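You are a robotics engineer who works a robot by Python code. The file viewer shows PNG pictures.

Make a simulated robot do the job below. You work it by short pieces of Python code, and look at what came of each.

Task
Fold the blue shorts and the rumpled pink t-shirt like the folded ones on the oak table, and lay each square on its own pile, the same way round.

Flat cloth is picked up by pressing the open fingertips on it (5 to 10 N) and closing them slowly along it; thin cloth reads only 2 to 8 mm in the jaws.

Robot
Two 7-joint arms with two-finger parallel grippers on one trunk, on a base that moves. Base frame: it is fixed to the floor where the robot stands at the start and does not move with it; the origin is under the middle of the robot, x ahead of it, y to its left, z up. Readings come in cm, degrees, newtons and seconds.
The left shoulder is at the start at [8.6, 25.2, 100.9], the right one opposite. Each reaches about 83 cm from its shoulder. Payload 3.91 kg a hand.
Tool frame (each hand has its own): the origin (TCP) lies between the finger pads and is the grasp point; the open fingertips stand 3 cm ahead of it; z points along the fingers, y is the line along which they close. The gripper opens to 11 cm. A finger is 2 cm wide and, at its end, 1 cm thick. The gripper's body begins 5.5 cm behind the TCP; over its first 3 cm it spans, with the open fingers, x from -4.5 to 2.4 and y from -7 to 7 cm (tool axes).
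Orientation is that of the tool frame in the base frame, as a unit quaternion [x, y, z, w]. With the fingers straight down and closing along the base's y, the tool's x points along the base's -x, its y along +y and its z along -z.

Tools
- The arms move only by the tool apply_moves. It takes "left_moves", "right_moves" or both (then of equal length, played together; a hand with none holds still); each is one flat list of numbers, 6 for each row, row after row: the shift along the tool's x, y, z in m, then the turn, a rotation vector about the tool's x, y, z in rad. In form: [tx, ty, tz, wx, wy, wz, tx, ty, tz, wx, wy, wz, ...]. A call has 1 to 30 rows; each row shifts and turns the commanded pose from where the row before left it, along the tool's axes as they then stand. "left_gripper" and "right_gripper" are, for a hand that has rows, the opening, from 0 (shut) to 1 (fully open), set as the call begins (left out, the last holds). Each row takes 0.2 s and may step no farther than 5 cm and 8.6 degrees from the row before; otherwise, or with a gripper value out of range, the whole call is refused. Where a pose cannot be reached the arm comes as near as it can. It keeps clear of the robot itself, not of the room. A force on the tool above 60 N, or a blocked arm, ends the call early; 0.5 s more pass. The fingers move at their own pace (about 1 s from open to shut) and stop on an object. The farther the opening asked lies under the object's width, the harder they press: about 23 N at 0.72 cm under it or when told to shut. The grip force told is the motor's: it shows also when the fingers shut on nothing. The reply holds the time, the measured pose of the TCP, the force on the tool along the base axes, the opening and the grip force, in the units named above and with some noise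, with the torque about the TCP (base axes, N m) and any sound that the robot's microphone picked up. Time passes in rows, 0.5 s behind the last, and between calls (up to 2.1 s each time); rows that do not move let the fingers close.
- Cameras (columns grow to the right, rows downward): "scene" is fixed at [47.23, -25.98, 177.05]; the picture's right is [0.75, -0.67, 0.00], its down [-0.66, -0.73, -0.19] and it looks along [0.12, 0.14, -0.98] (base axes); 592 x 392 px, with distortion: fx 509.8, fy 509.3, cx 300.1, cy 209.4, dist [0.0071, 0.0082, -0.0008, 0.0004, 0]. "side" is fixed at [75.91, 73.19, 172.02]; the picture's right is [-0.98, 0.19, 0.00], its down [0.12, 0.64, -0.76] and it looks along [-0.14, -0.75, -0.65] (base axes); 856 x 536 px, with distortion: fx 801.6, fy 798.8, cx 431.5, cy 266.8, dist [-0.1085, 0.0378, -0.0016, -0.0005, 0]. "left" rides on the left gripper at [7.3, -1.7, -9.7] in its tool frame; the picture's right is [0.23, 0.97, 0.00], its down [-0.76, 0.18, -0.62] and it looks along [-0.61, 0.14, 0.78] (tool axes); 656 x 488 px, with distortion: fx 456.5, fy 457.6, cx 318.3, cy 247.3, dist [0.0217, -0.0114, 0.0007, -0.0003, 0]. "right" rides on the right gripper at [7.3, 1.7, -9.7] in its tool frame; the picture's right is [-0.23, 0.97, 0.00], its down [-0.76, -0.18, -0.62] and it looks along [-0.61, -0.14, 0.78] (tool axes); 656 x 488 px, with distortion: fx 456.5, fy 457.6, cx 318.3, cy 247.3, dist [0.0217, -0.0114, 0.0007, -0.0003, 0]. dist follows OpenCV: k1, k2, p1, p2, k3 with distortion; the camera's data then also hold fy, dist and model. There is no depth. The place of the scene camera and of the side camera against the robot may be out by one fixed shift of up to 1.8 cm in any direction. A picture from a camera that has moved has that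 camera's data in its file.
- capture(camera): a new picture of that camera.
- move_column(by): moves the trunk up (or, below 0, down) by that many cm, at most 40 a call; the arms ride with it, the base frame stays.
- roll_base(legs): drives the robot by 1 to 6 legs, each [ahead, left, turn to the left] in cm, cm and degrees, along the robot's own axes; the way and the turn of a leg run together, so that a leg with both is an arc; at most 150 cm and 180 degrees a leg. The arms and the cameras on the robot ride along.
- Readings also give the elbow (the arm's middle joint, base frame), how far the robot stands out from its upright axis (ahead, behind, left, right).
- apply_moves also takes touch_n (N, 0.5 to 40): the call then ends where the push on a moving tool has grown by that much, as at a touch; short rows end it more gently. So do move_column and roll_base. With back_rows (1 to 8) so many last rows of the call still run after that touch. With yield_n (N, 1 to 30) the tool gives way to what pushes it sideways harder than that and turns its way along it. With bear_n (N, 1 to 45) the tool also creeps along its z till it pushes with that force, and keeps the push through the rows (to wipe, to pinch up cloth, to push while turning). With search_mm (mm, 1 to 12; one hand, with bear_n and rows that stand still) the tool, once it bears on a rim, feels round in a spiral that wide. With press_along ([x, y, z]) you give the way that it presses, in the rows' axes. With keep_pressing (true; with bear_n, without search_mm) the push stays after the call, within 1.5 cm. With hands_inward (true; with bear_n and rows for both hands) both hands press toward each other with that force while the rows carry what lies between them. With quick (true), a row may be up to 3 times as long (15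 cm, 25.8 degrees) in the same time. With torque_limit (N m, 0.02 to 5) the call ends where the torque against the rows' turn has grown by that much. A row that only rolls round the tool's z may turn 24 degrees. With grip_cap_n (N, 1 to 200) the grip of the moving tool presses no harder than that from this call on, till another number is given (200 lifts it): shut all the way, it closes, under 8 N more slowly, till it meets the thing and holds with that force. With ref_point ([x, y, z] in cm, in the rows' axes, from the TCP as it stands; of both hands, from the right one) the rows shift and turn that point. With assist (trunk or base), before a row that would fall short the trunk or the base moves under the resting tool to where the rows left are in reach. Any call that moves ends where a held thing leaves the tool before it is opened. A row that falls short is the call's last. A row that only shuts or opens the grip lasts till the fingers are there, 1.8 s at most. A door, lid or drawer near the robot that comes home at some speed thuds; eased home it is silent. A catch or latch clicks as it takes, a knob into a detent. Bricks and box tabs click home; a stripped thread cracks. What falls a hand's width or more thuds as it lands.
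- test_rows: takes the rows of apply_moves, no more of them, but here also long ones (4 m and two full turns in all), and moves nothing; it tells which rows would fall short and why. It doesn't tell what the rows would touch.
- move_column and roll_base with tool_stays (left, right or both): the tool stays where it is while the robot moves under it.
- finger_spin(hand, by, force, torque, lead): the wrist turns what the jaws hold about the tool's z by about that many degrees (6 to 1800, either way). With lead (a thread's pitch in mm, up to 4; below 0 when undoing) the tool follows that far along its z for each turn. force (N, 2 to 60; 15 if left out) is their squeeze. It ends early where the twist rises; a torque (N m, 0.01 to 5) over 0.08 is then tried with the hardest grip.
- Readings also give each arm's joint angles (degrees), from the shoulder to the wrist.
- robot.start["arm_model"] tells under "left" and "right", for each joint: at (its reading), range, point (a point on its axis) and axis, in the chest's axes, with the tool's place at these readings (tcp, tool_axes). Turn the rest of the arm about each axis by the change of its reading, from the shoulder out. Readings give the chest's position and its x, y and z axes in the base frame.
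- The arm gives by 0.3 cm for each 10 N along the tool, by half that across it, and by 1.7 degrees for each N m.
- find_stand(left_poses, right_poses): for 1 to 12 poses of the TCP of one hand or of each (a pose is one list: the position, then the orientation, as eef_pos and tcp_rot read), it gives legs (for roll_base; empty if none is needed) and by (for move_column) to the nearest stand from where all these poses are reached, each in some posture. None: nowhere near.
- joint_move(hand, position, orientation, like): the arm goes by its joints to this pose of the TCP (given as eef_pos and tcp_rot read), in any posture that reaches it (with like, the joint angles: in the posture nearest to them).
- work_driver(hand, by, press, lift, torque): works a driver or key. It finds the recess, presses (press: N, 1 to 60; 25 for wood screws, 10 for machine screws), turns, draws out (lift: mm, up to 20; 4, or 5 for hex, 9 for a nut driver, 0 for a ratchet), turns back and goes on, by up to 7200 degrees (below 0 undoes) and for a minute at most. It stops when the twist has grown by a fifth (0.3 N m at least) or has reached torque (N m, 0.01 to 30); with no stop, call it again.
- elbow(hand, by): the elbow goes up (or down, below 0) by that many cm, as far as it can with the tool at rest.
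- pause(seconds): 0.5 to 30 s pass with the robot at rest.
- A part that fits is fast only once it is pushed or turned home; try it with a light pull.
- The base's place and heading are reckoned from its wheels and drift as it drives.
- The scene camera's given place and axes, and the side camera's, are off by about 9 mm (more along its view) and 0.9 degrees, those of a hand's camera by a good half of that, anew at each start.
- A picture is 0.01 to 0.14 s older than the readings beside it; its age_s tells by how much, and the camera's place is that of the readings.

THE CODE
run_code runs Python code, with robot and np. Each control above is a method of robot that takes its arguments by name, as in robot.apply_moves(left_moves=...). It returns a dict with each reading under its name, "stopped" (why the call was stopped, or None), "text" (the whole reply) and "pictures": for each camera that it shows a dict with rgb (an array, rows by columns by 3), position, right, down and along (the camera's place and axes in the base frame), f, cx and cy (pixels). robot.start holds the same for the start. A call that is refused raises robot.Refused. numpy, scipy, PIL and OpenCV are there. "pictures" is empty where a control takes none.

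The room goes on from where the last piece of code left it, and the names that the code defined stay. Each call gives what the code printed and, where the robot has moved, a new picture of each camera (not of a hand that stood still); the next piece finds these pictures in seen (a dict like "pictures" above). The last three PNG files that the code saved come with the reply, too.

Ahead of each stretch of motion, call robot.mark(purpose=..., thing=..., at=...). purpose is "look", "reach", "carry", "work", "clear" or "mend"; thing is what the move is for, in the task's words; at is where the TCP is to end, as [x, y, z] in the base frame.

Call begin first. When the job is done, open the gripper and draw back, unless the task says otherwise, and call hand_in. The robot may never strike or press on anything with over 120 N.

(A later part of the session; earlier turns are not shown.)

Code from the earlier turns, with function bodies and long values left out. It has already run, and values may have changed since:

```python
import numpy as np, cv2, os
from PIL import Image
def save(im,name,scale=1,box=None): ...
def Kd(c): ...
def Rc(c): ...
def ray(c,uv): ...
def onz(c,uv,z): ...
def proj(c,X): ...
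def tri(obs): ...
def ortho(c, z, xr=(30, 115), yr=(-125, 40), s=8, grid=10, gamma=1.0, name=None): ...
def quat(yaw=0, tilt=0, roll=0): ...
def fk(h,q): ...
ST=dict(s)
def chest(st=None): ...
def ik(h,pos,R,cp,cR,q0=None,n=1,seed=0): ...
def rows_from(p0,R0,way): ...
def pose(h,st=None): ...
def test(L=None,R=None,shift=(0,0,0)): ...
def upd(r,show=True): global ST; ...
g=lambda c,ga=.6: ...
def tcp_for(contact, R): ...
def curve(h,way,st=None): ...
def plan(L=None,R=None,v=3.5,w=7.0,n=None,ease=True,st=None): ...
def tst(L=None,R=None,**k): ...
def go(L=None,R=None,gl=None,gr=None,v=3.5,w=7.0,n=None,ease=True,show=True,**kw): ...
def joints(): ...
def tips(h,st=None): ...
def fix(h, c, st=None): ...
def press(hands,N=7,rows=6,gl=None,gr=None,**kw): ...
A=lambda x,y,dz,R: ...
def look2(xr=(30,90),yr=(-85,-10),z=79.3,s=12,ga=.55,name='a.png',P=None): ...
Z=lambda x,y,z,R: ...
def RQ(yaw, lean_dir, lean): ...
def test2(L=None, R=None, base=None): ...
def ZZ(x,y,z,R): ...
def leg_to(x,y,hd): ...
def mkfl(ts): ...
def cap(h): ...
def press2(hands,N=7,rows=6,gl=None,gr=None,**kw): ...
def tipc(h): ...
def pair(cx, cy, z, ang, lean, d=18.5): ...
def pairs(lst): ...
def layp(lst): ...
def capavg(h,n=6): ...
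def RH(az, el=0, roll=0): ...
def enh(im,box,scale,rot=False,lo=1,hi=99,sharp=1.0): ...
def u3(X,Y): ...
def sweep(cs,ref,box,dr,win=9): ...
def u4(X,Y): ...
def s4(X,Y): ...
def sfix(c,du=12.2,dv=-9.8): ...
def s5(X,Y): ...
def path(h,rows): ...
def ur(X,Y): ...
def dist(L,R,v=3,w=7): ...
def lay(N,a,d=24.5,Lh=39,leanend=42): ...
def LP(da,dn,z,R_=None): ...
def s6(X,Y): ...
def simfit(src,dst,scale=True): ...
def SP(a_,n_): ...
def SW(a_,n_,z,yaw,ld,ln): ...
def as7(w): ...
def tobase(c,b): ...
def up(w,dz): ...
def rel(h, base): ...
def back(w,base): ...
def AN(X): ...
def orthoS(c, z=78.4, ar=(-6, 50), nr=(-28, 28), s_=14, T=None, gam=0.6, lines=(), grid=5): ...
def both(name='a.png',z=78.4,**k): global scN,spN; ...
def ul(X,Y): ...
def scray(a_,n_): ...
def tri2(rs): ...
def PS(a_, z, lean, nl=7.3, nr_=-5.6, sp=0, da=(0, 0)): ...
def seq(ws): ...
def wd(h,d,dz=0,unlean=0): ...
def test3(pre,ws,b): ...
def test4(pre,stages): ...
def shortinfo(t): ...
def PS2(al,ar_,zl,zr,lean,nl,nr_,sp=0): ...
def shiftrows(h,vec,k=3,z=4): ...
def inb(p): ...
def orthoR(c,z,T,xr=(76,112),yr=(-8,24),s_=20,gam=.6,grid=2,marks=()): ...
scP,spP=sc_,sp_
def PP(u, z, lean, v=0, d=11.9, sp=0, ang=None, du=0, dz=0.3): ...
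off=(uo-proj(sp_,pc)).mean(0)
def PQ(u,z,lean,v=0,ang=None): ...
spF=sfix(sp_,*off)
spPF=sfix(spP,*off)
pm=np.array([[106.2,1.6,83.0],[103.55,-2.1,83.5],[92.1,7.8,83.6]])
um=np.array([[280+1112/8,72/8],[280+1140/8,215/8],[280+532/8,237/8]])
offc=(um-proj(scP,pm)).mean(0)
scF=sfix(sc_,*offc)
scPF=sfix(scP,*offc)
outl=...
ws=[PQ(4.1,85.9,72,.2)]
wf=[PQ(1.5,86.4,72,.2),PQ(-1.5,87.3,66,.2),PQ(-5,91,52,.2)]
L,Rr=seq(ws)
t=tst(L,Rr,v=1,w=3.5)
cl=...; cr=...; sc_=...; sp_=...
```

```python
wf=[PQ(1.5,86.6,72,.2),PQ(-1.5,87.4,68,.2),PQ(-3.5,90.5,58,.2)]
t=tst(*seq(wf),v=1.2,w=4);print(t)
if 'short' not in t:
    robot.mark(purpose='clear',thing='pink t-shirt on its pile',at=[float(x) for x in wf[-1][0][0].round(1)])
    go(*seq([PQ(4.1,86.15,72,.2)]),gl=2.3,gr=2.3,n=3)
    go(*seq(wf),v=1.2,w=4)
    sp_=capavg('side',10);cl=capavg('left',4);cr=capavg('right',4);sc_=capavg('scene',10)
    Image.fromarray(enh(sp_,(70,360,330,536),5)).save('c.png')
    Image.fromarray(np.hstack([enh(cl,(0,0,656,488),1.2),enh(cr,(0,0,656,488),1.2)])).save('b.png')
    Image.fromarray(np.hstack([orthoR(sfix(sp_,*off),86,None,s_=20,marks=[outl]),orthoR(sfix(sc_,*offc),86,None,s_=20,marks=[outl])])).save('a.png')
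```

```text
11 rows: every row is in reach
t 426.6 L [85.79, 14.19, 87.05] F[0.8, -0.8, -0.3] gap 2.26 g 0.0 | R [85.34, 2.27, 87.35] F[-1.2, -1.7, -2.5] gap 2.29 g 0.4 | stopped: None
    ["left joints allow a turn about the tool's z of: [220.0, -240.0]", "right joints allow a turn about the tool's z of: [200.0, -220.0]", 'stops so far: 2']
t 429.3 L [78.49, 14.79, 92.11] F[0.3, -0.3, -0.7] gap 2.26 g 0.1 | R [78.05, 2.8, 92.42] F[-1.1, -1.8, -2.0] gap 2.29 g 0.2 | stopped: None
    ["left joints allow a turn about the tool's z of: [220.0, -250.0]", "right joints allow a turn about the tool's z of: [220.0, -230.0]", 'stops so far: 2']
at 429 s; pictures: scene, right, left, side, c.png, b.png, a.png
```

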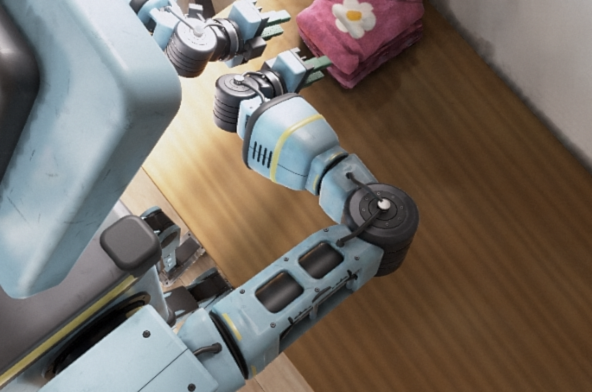

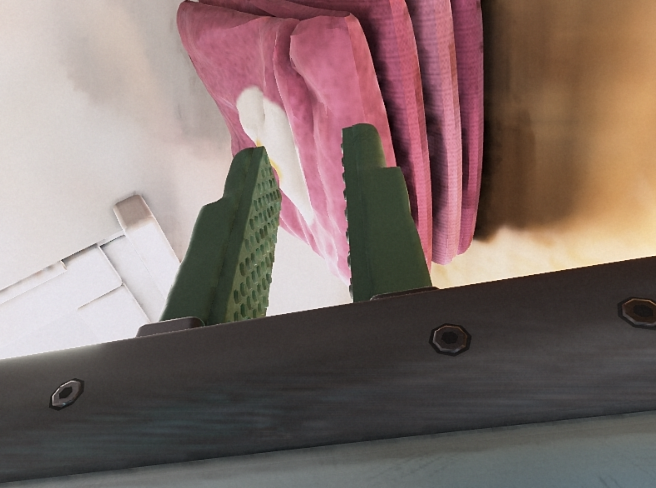

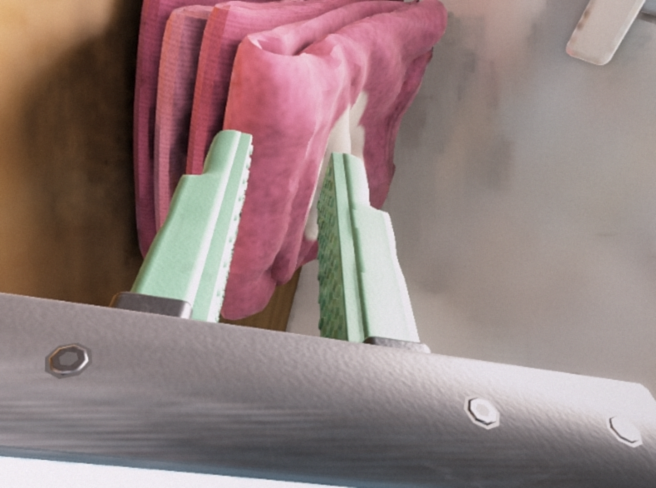

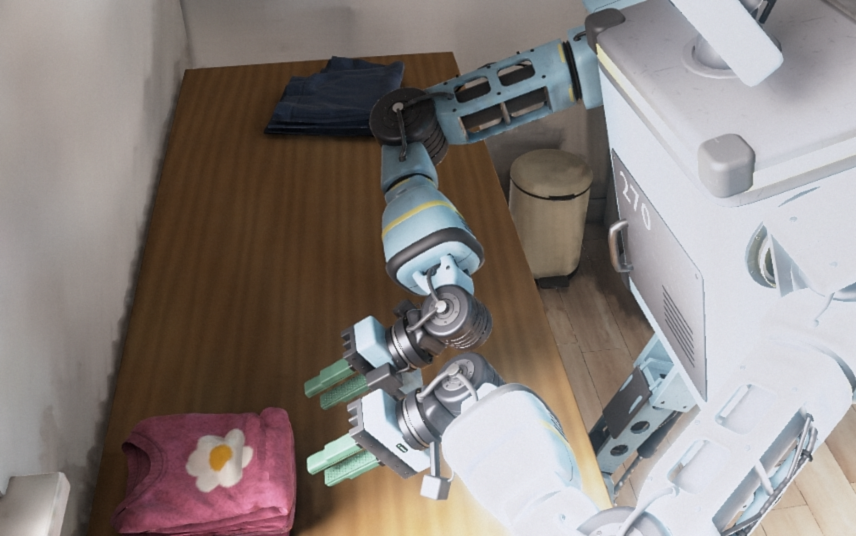

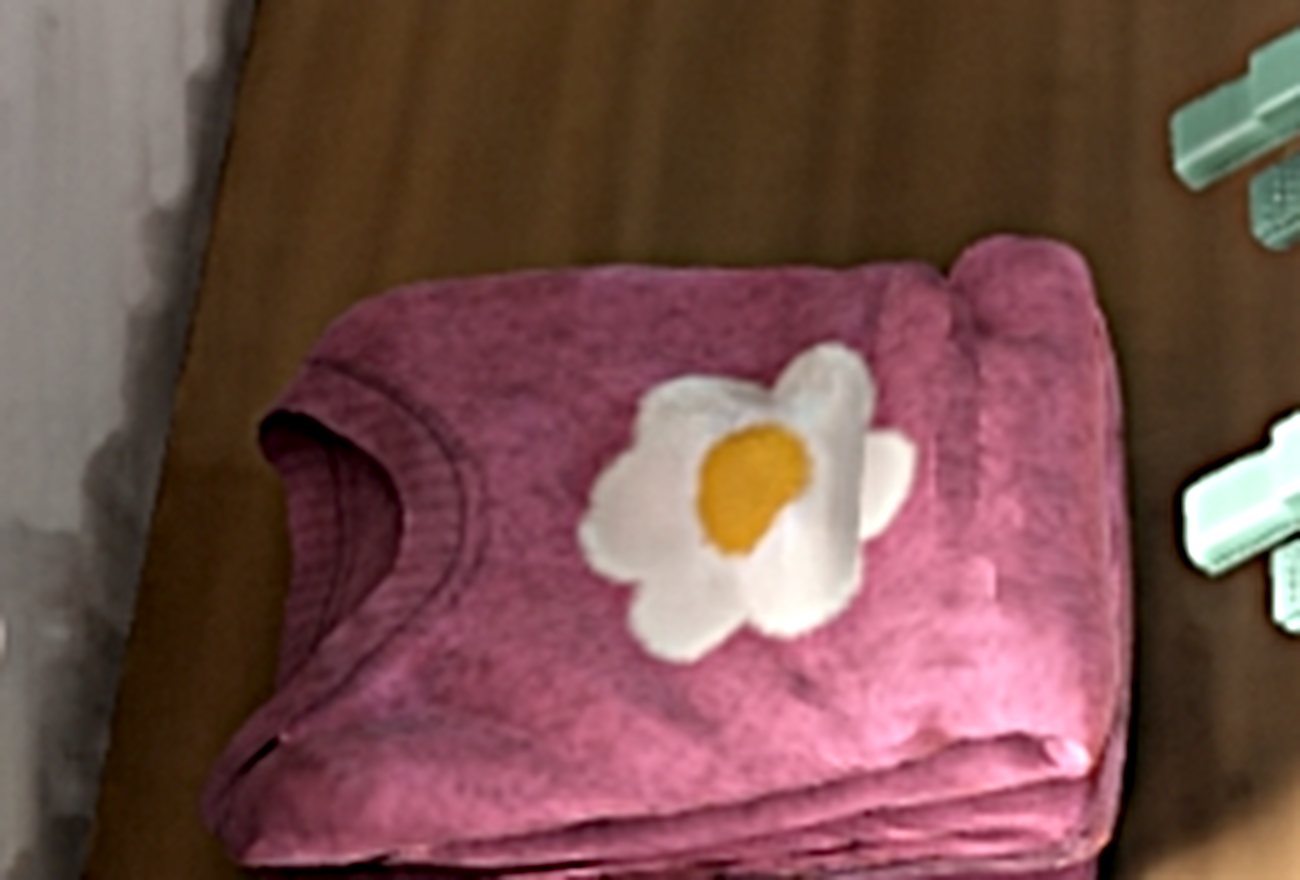

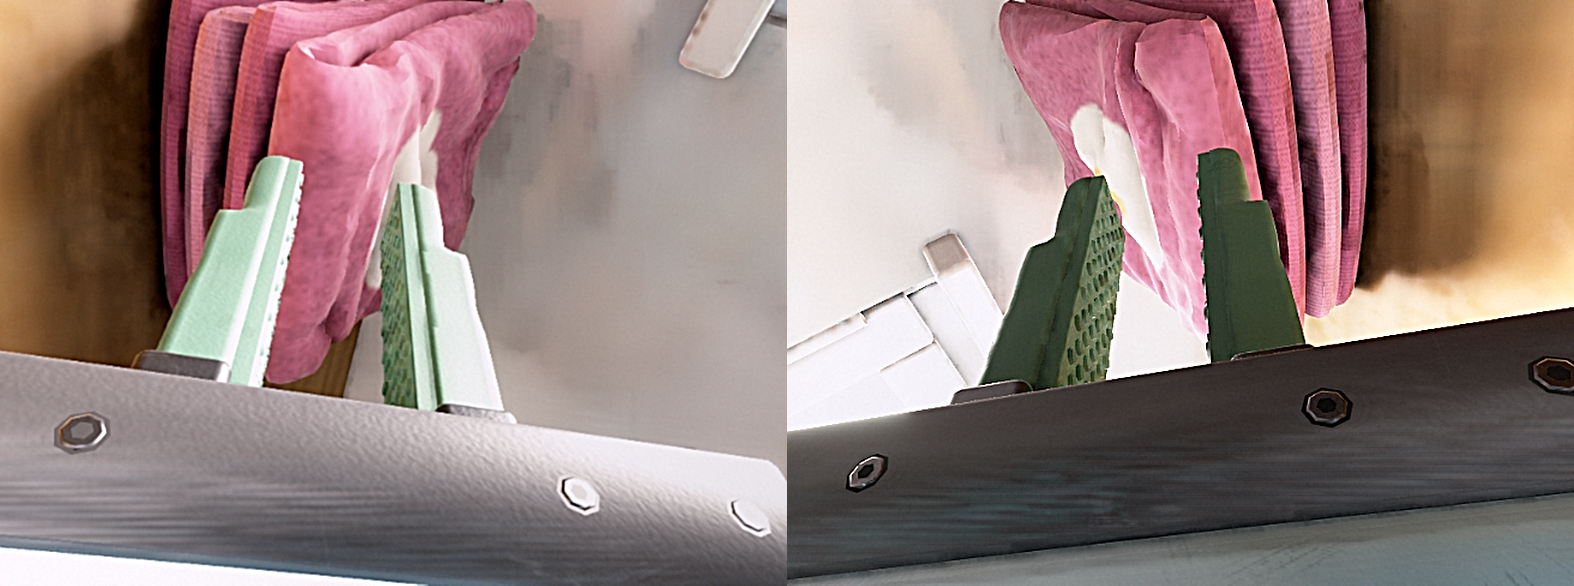

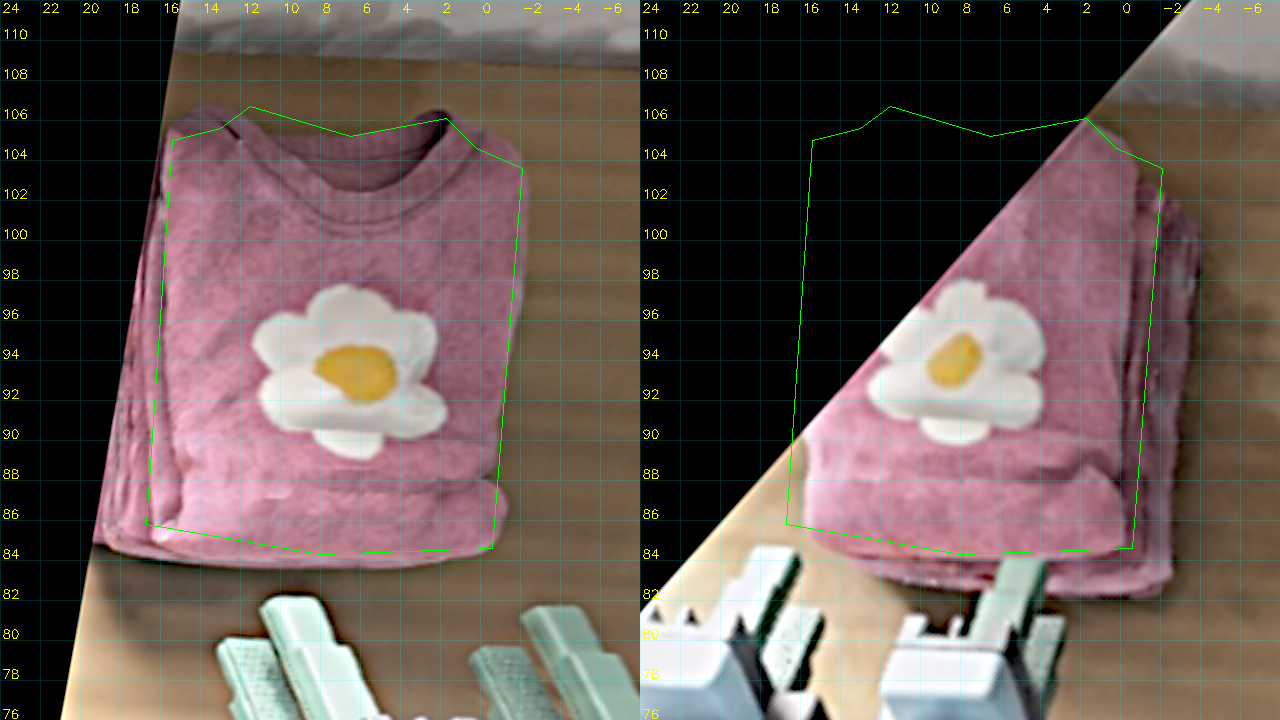

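```python
sp_=capavg('side',16);sc_=capavg('scene',16);cl=capavg('left',8);cr=capavg('right',8)
spF=sfix(sp_,*off);scF=sfix(sc_,*offc)
Image.fromarray(enh(sc_,(285,0,435,95),9,sharp=.7)).save('a.png')
Image.fromarray(enh(sp_,(105,395,305,536),7,sharp=.7)).save('b.png')
Image.fromarray(np.hstack([np.rot90(enh(cl,(120,0,460,330),2.6,sharp=.7),1),np.rot90(enh(cr,(160,0,500,330),2.6,sharp=.7),-1)])).save('c.png')
```

```text
at 429 s; pictures: a.png, b.png, c.png
```

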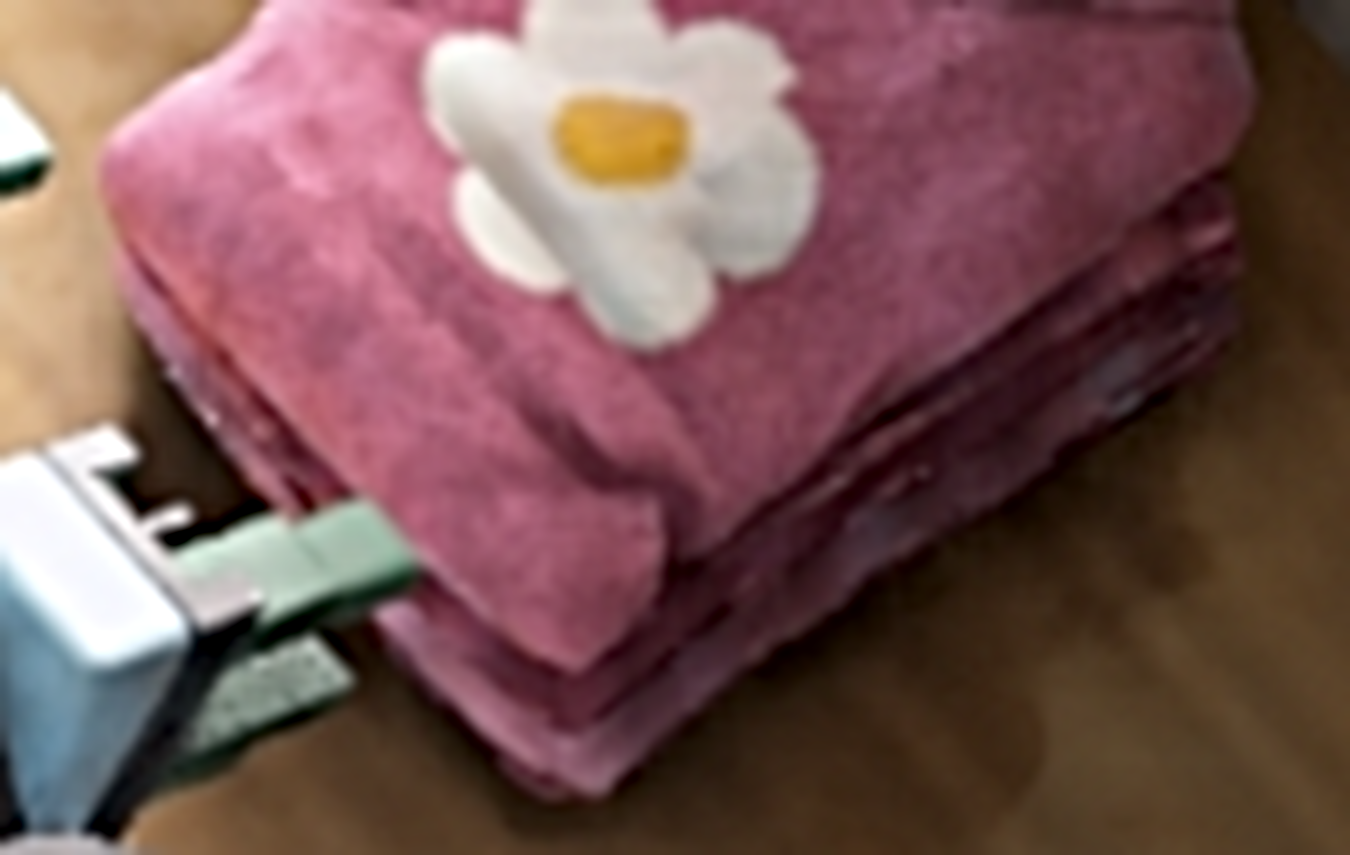

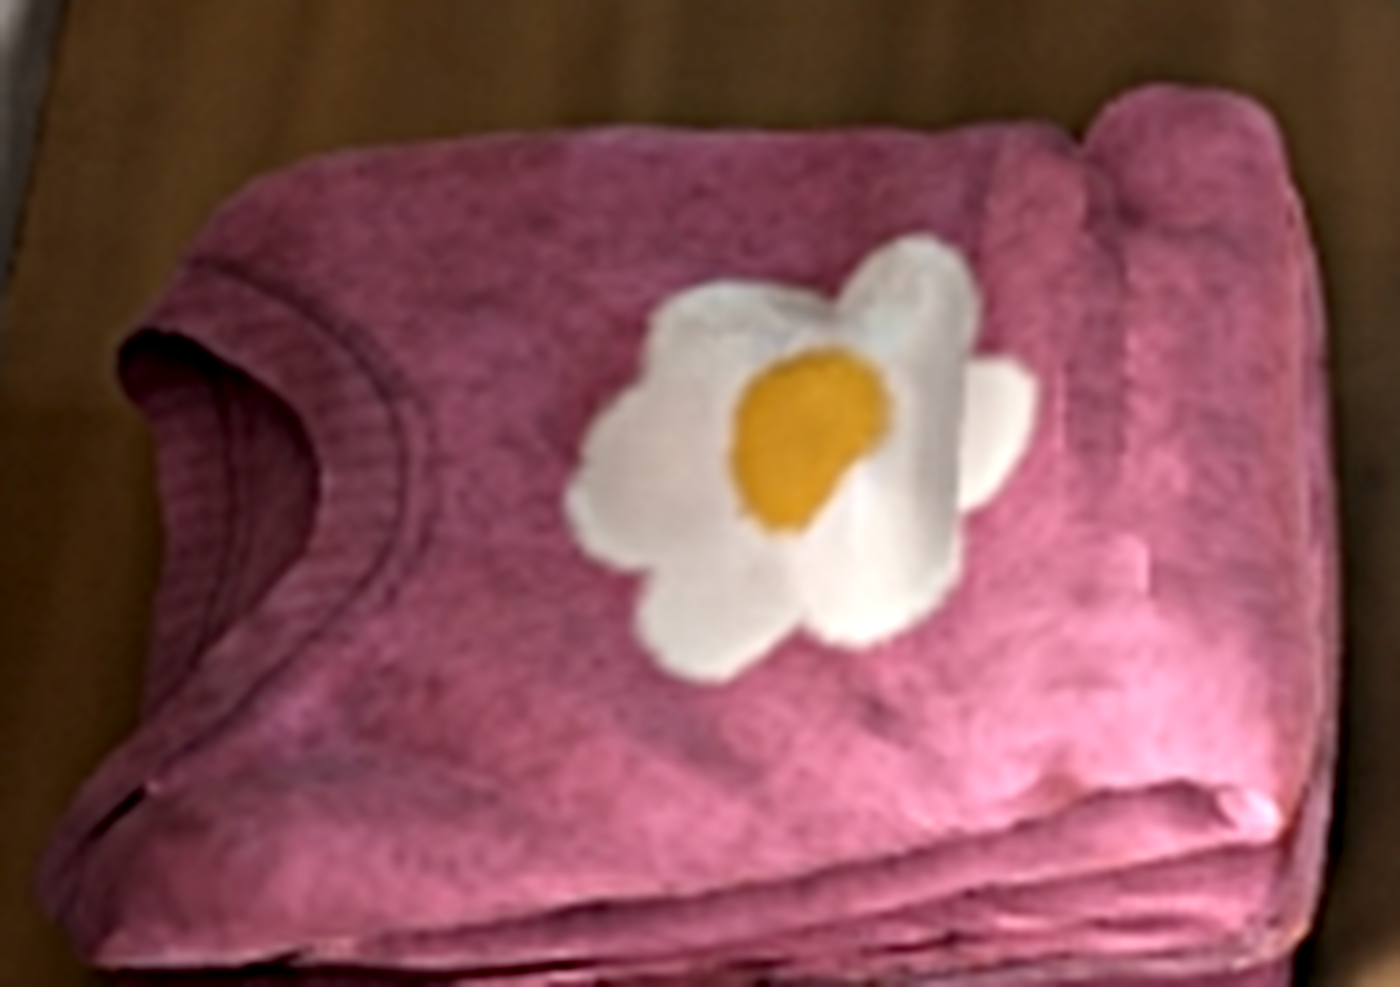

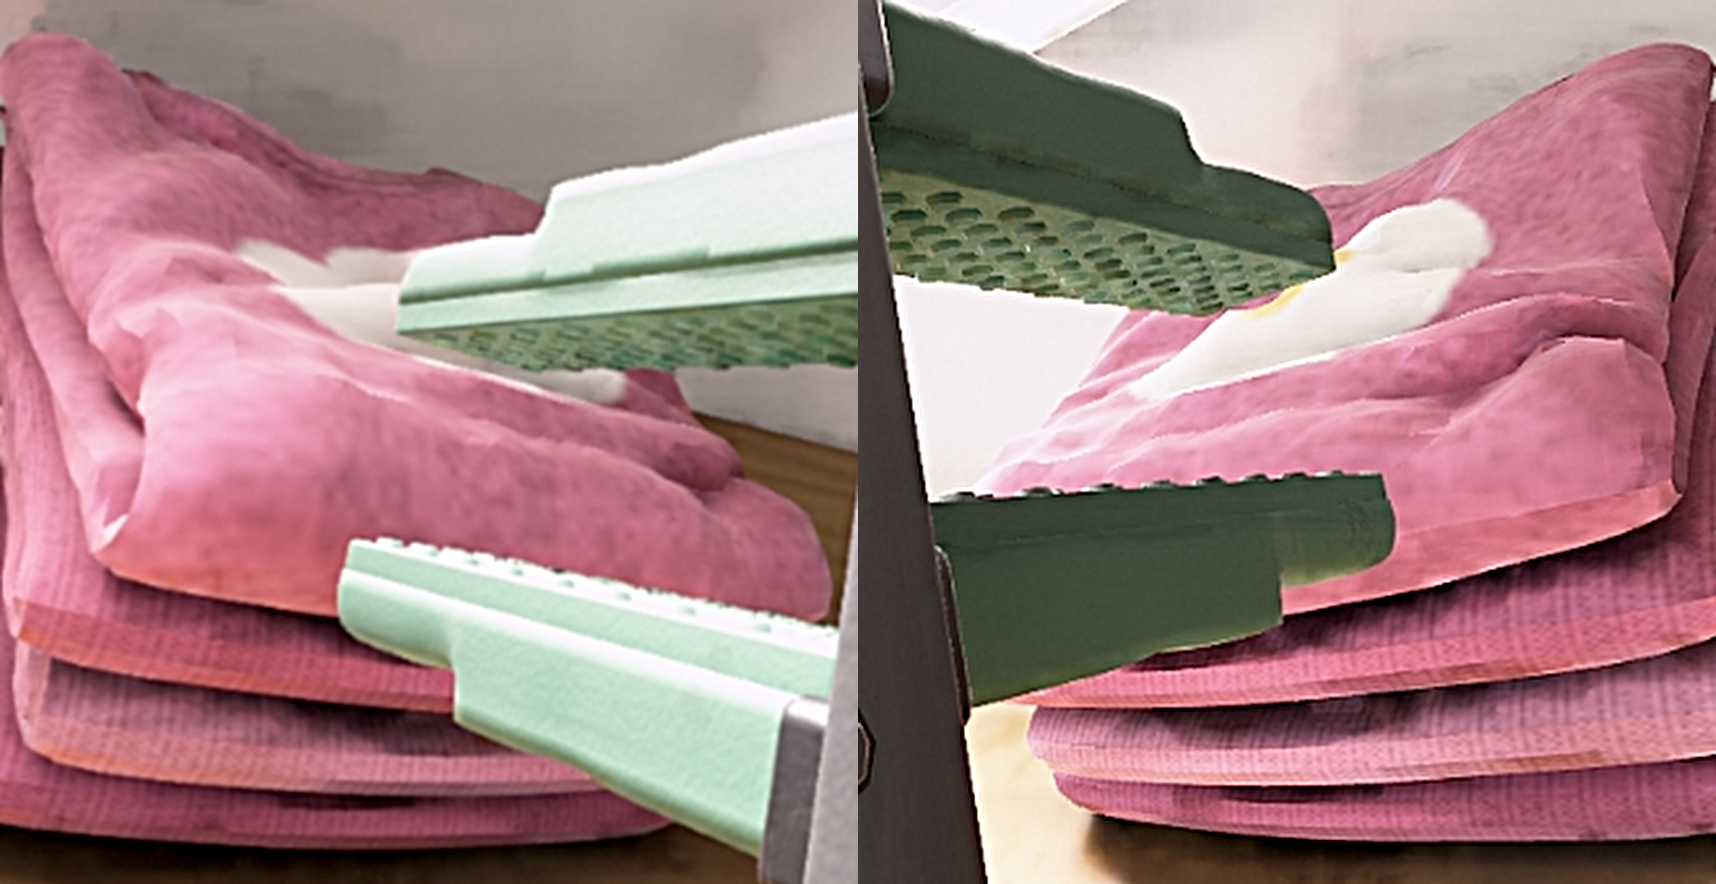

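```python
SC=lambda x,y:(285+x/9,y/9);SD=lambda x,y:(105+x/7,395+y/7)
pts={'centre':(SC(622,140),SD(805,435)),'notch top-right':(SC(782,95),SD(643,380)),'notch top-left':(SC(672,45),SD(650,572)),'notch right':(SC(717,272),SD(836,305)),'notch left':(SC(522,42),SD(803,625)),'notch low-right':(SC(577,288),SD(970,357)),'notch low-left':(SC(466,168),SD(958,512)),'fold corner R':(SC(580,670),SD(1275,115)),'fold hump R':(SC(655,500),SD(1110,110)),'fold corner L':(SC(100,165),SD(1282,825)),'shoulder R':(SC(1252,110),SD(290,168))}
for k,(a_,b_) in pts.items():
    X,e=tri([(scF,a_),(spF,b_)]);print(k,X.round(1),round(e[0],2))
X,e=tri([(scPF,(280+532/8,237/8)),(spPF,(100+815/6,400+455/6))]);print('model flower',X.round(1),e)
```

```text
centre [93.   7.5 87.7] 0.06
notch top-right [96.   5.9 88. ] 0.13
notch top-left [96.1  8.9 86.2] 0.07
notch right [92.6  4.1 87.1] 0.11
notch left [93.3 11.  86.8] 0.19
notch low-right [90.1  5.8 87.2] 0.11
notch low-left [90.3  9.4 87.3] 0.05
fold corner R [84.5 -0.3 85.9] 0.31
fold hump R [87.4  0.9 88.1] 0.29
fold corner L [85.1 15.6 85.2] 0.24
shoulder R [103.3  -0.9  87.5] 0.29
model flower [91.8  7.7 83.7] [0.1252696275474581, 0.12526962754748563]
at 429 s; pictures: none, as the robot has not moved
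```

```python
def SM(u,low_l,low_r,lean,d=7.6,sp=12):
    k=.9*np.sin(np.radians(lean))+.1
    return PP(u,low_l+k,lean,d=d,sp=sp)[0],PP(u,low_r+k,lean,d=d,sp=sp)[1]
wa=[SM(4,91.5,91.5,42,d=10,sp=6),SM(12.5,89.8,89.8,36),SM(13.4,86.3,86.7,36)]
wb=[SM(10.5,86.15,86.55,39)];wc=[SM(7.5,86.1,86.35,48)];wd_=[SM(4.5,86.0,86.1,60,d=8.6,sp=10)];we=[SM(0.5,85.7,85.7,68,d=10,sp=7)]
t=tst(*seq(wa+wb+wc+wd_+we));print(t)
def snap():
    global sp_,sc_,cl,cr
    sp_=capavg('side',10);sc_=capavg('scene',10);cl=capavg('left',4);cr=capavg('right',4)
    Image.fromarray(enh(sp_,(70,360,330,536),5)).save('c.png')
    Image.fromarray(np.hstack([enh(cl,(0,0,656,488),1.2),enh(cr,(0,0,656,488),1.2)])).save('b.png')
    Image.fromarray(np.hstack([orthoR(sfix(sp_,*off),86.5,None,s_=20,marks=[outl]),orthoR(sfix(sc_,*offc),86.5,None,s_=20,marks=[outl])])).save('a.png')
if 'short' not in t:
    robot.mark(purpose='work',thing='pink t-shirt: smooth the wave out of its top',at=[float(x) for x in we[0][0][0].round(1)])
    go(*seq(wa),gl=0,gr=0,v=2.6,w=5,grip_cap_n=200)
    go(*seq(wb),v=.9,w=3)
    snap()
```

```text
14 rows: every row is in reach
t 432.0 L [96.28, 11.83, 89.28] F[0.3, 0.1, -0.2] gap 0.0 g 17.6 | R [95.63, 3.02, 89.98] F[-1.1, -1.4, -1.1] gap 0.0 g 17.7 | stopped: None
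    ["left joints allow a turn about the tool's z of: [130.0, -260.0]", "right joints allow a turn about the tool's z of: [240.0, -150.0]", 'stops so far: 2']
t 433.5 L [93.27, 11.88, 89.08] F[0.6, -0.3, 0.2] gap 0.0 g 18.1 | R [92.59, 3.0, 89.81] F[-0.6, -1.7, -1.1] gap 0.0 g 18.2 | stopped: None
    ["left joints allow a turn about the tool's z of: [180.0, -260.0]", "right joints allow a turn about the tool's z of: [230.0, -180.0]", 'stops so far: 2']
at 434 s; pictures: scene, right, left, side, c.png, b.png, a.png
```

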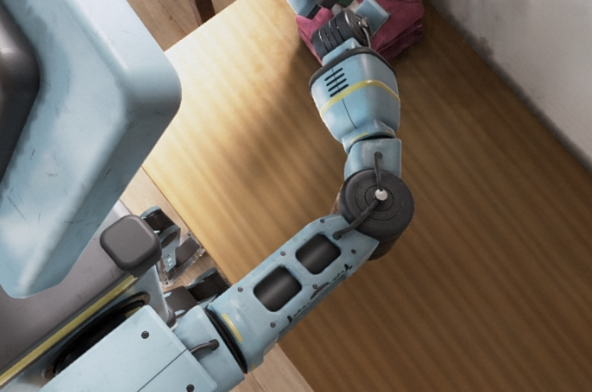

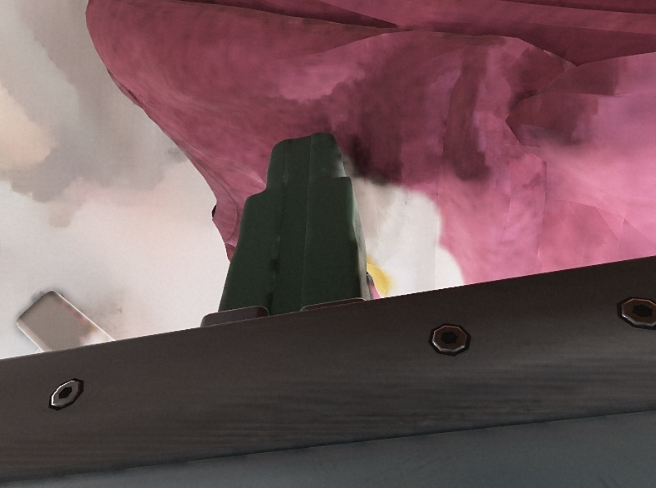

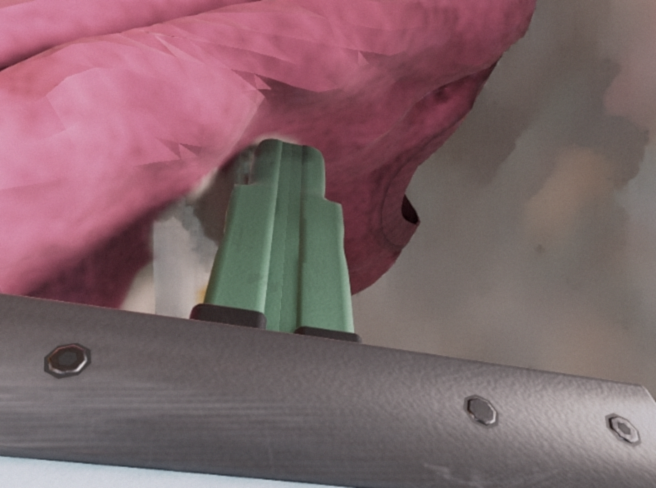

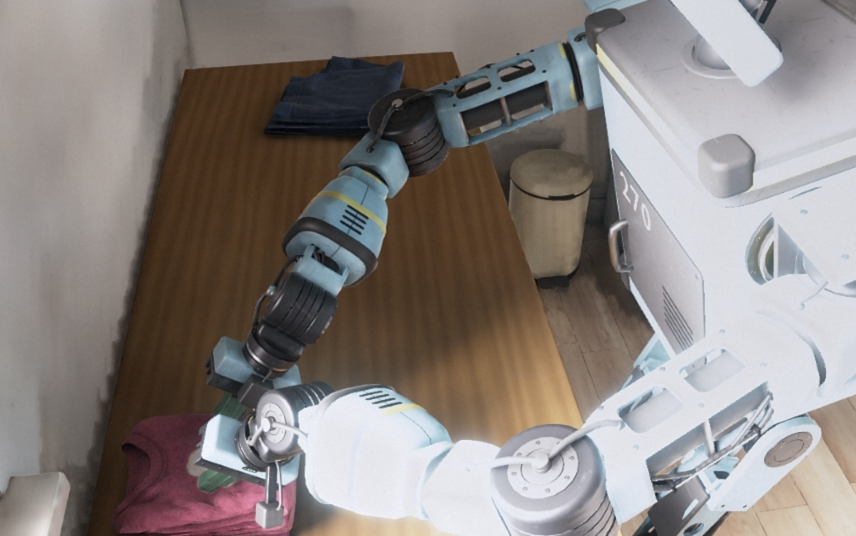

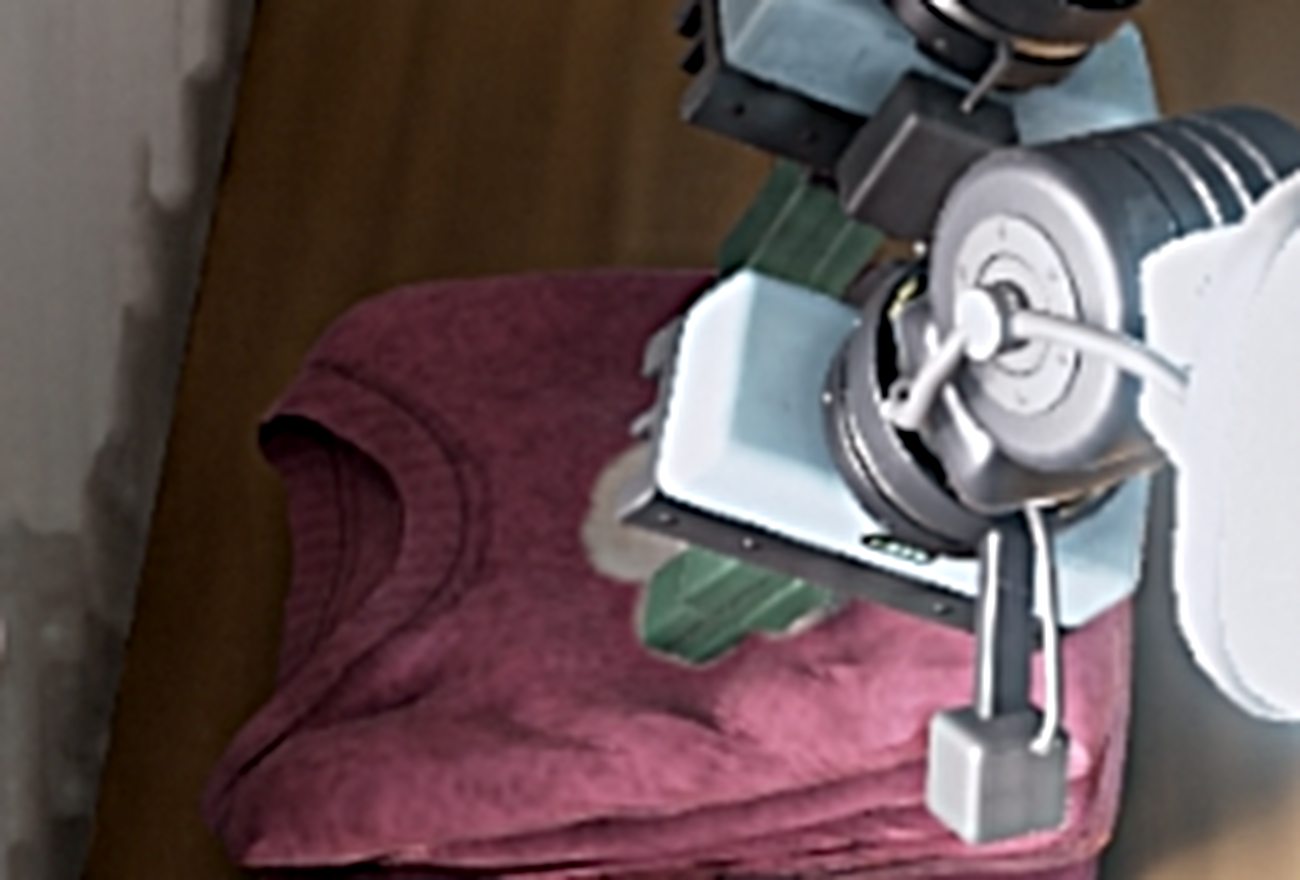

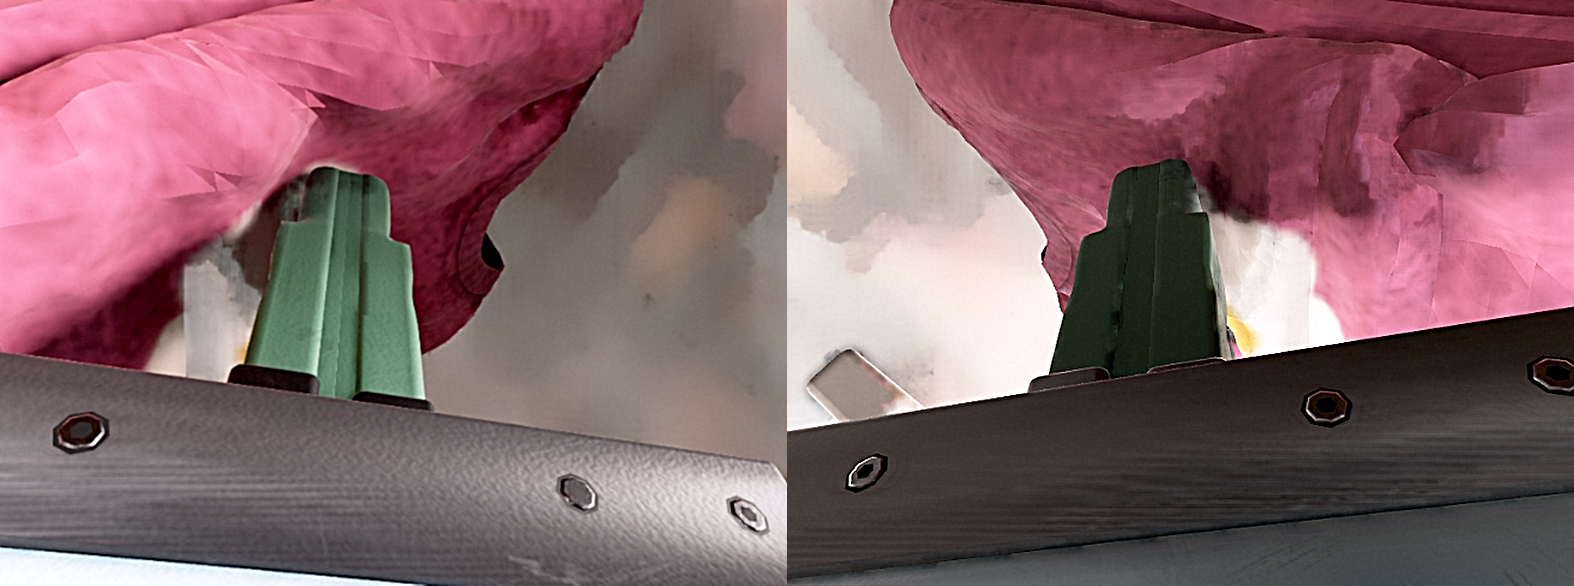

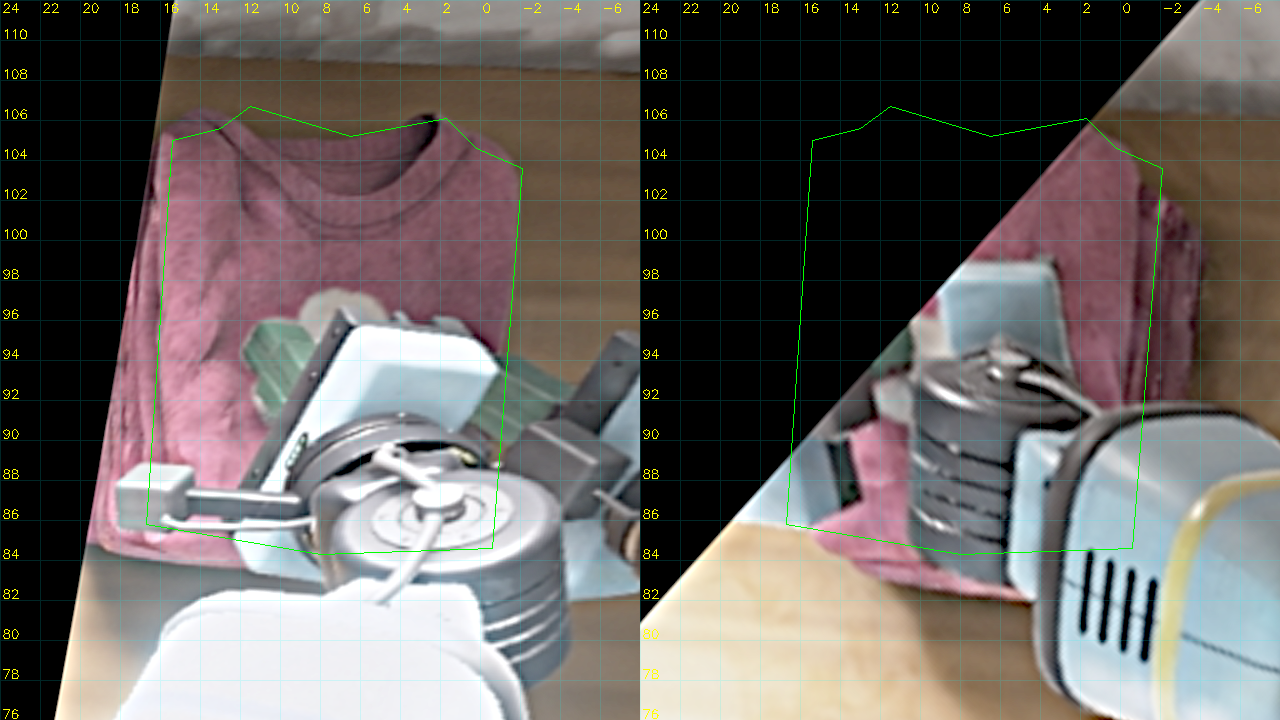

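```python
go(*seq([SM(8.5,86.0,86.25,45),SM(6.3,85.95,86.1,53,d=8,sp=11)]),v=.9,w=3)
snap()
```

```text
t 435.7 L [88.54, 12.46, 88.54] F[0.5, -0.9, -0.2] gap 0.0 g 17.8 | R [88.04, 3.31, 88.98] F[-0.7, -2.2, -1.5] gap 0.0 g 18.3 | stopped: None
    ["left joints allow a turn about the tool's z of: [220.0, -220.0]", "right joints allow a turn about the tool's z of: [210.0, -220.0]", 'stops so far: 2']
at 436 s; pictures: scene, right, left, side, c.png, b.png, a.png
```

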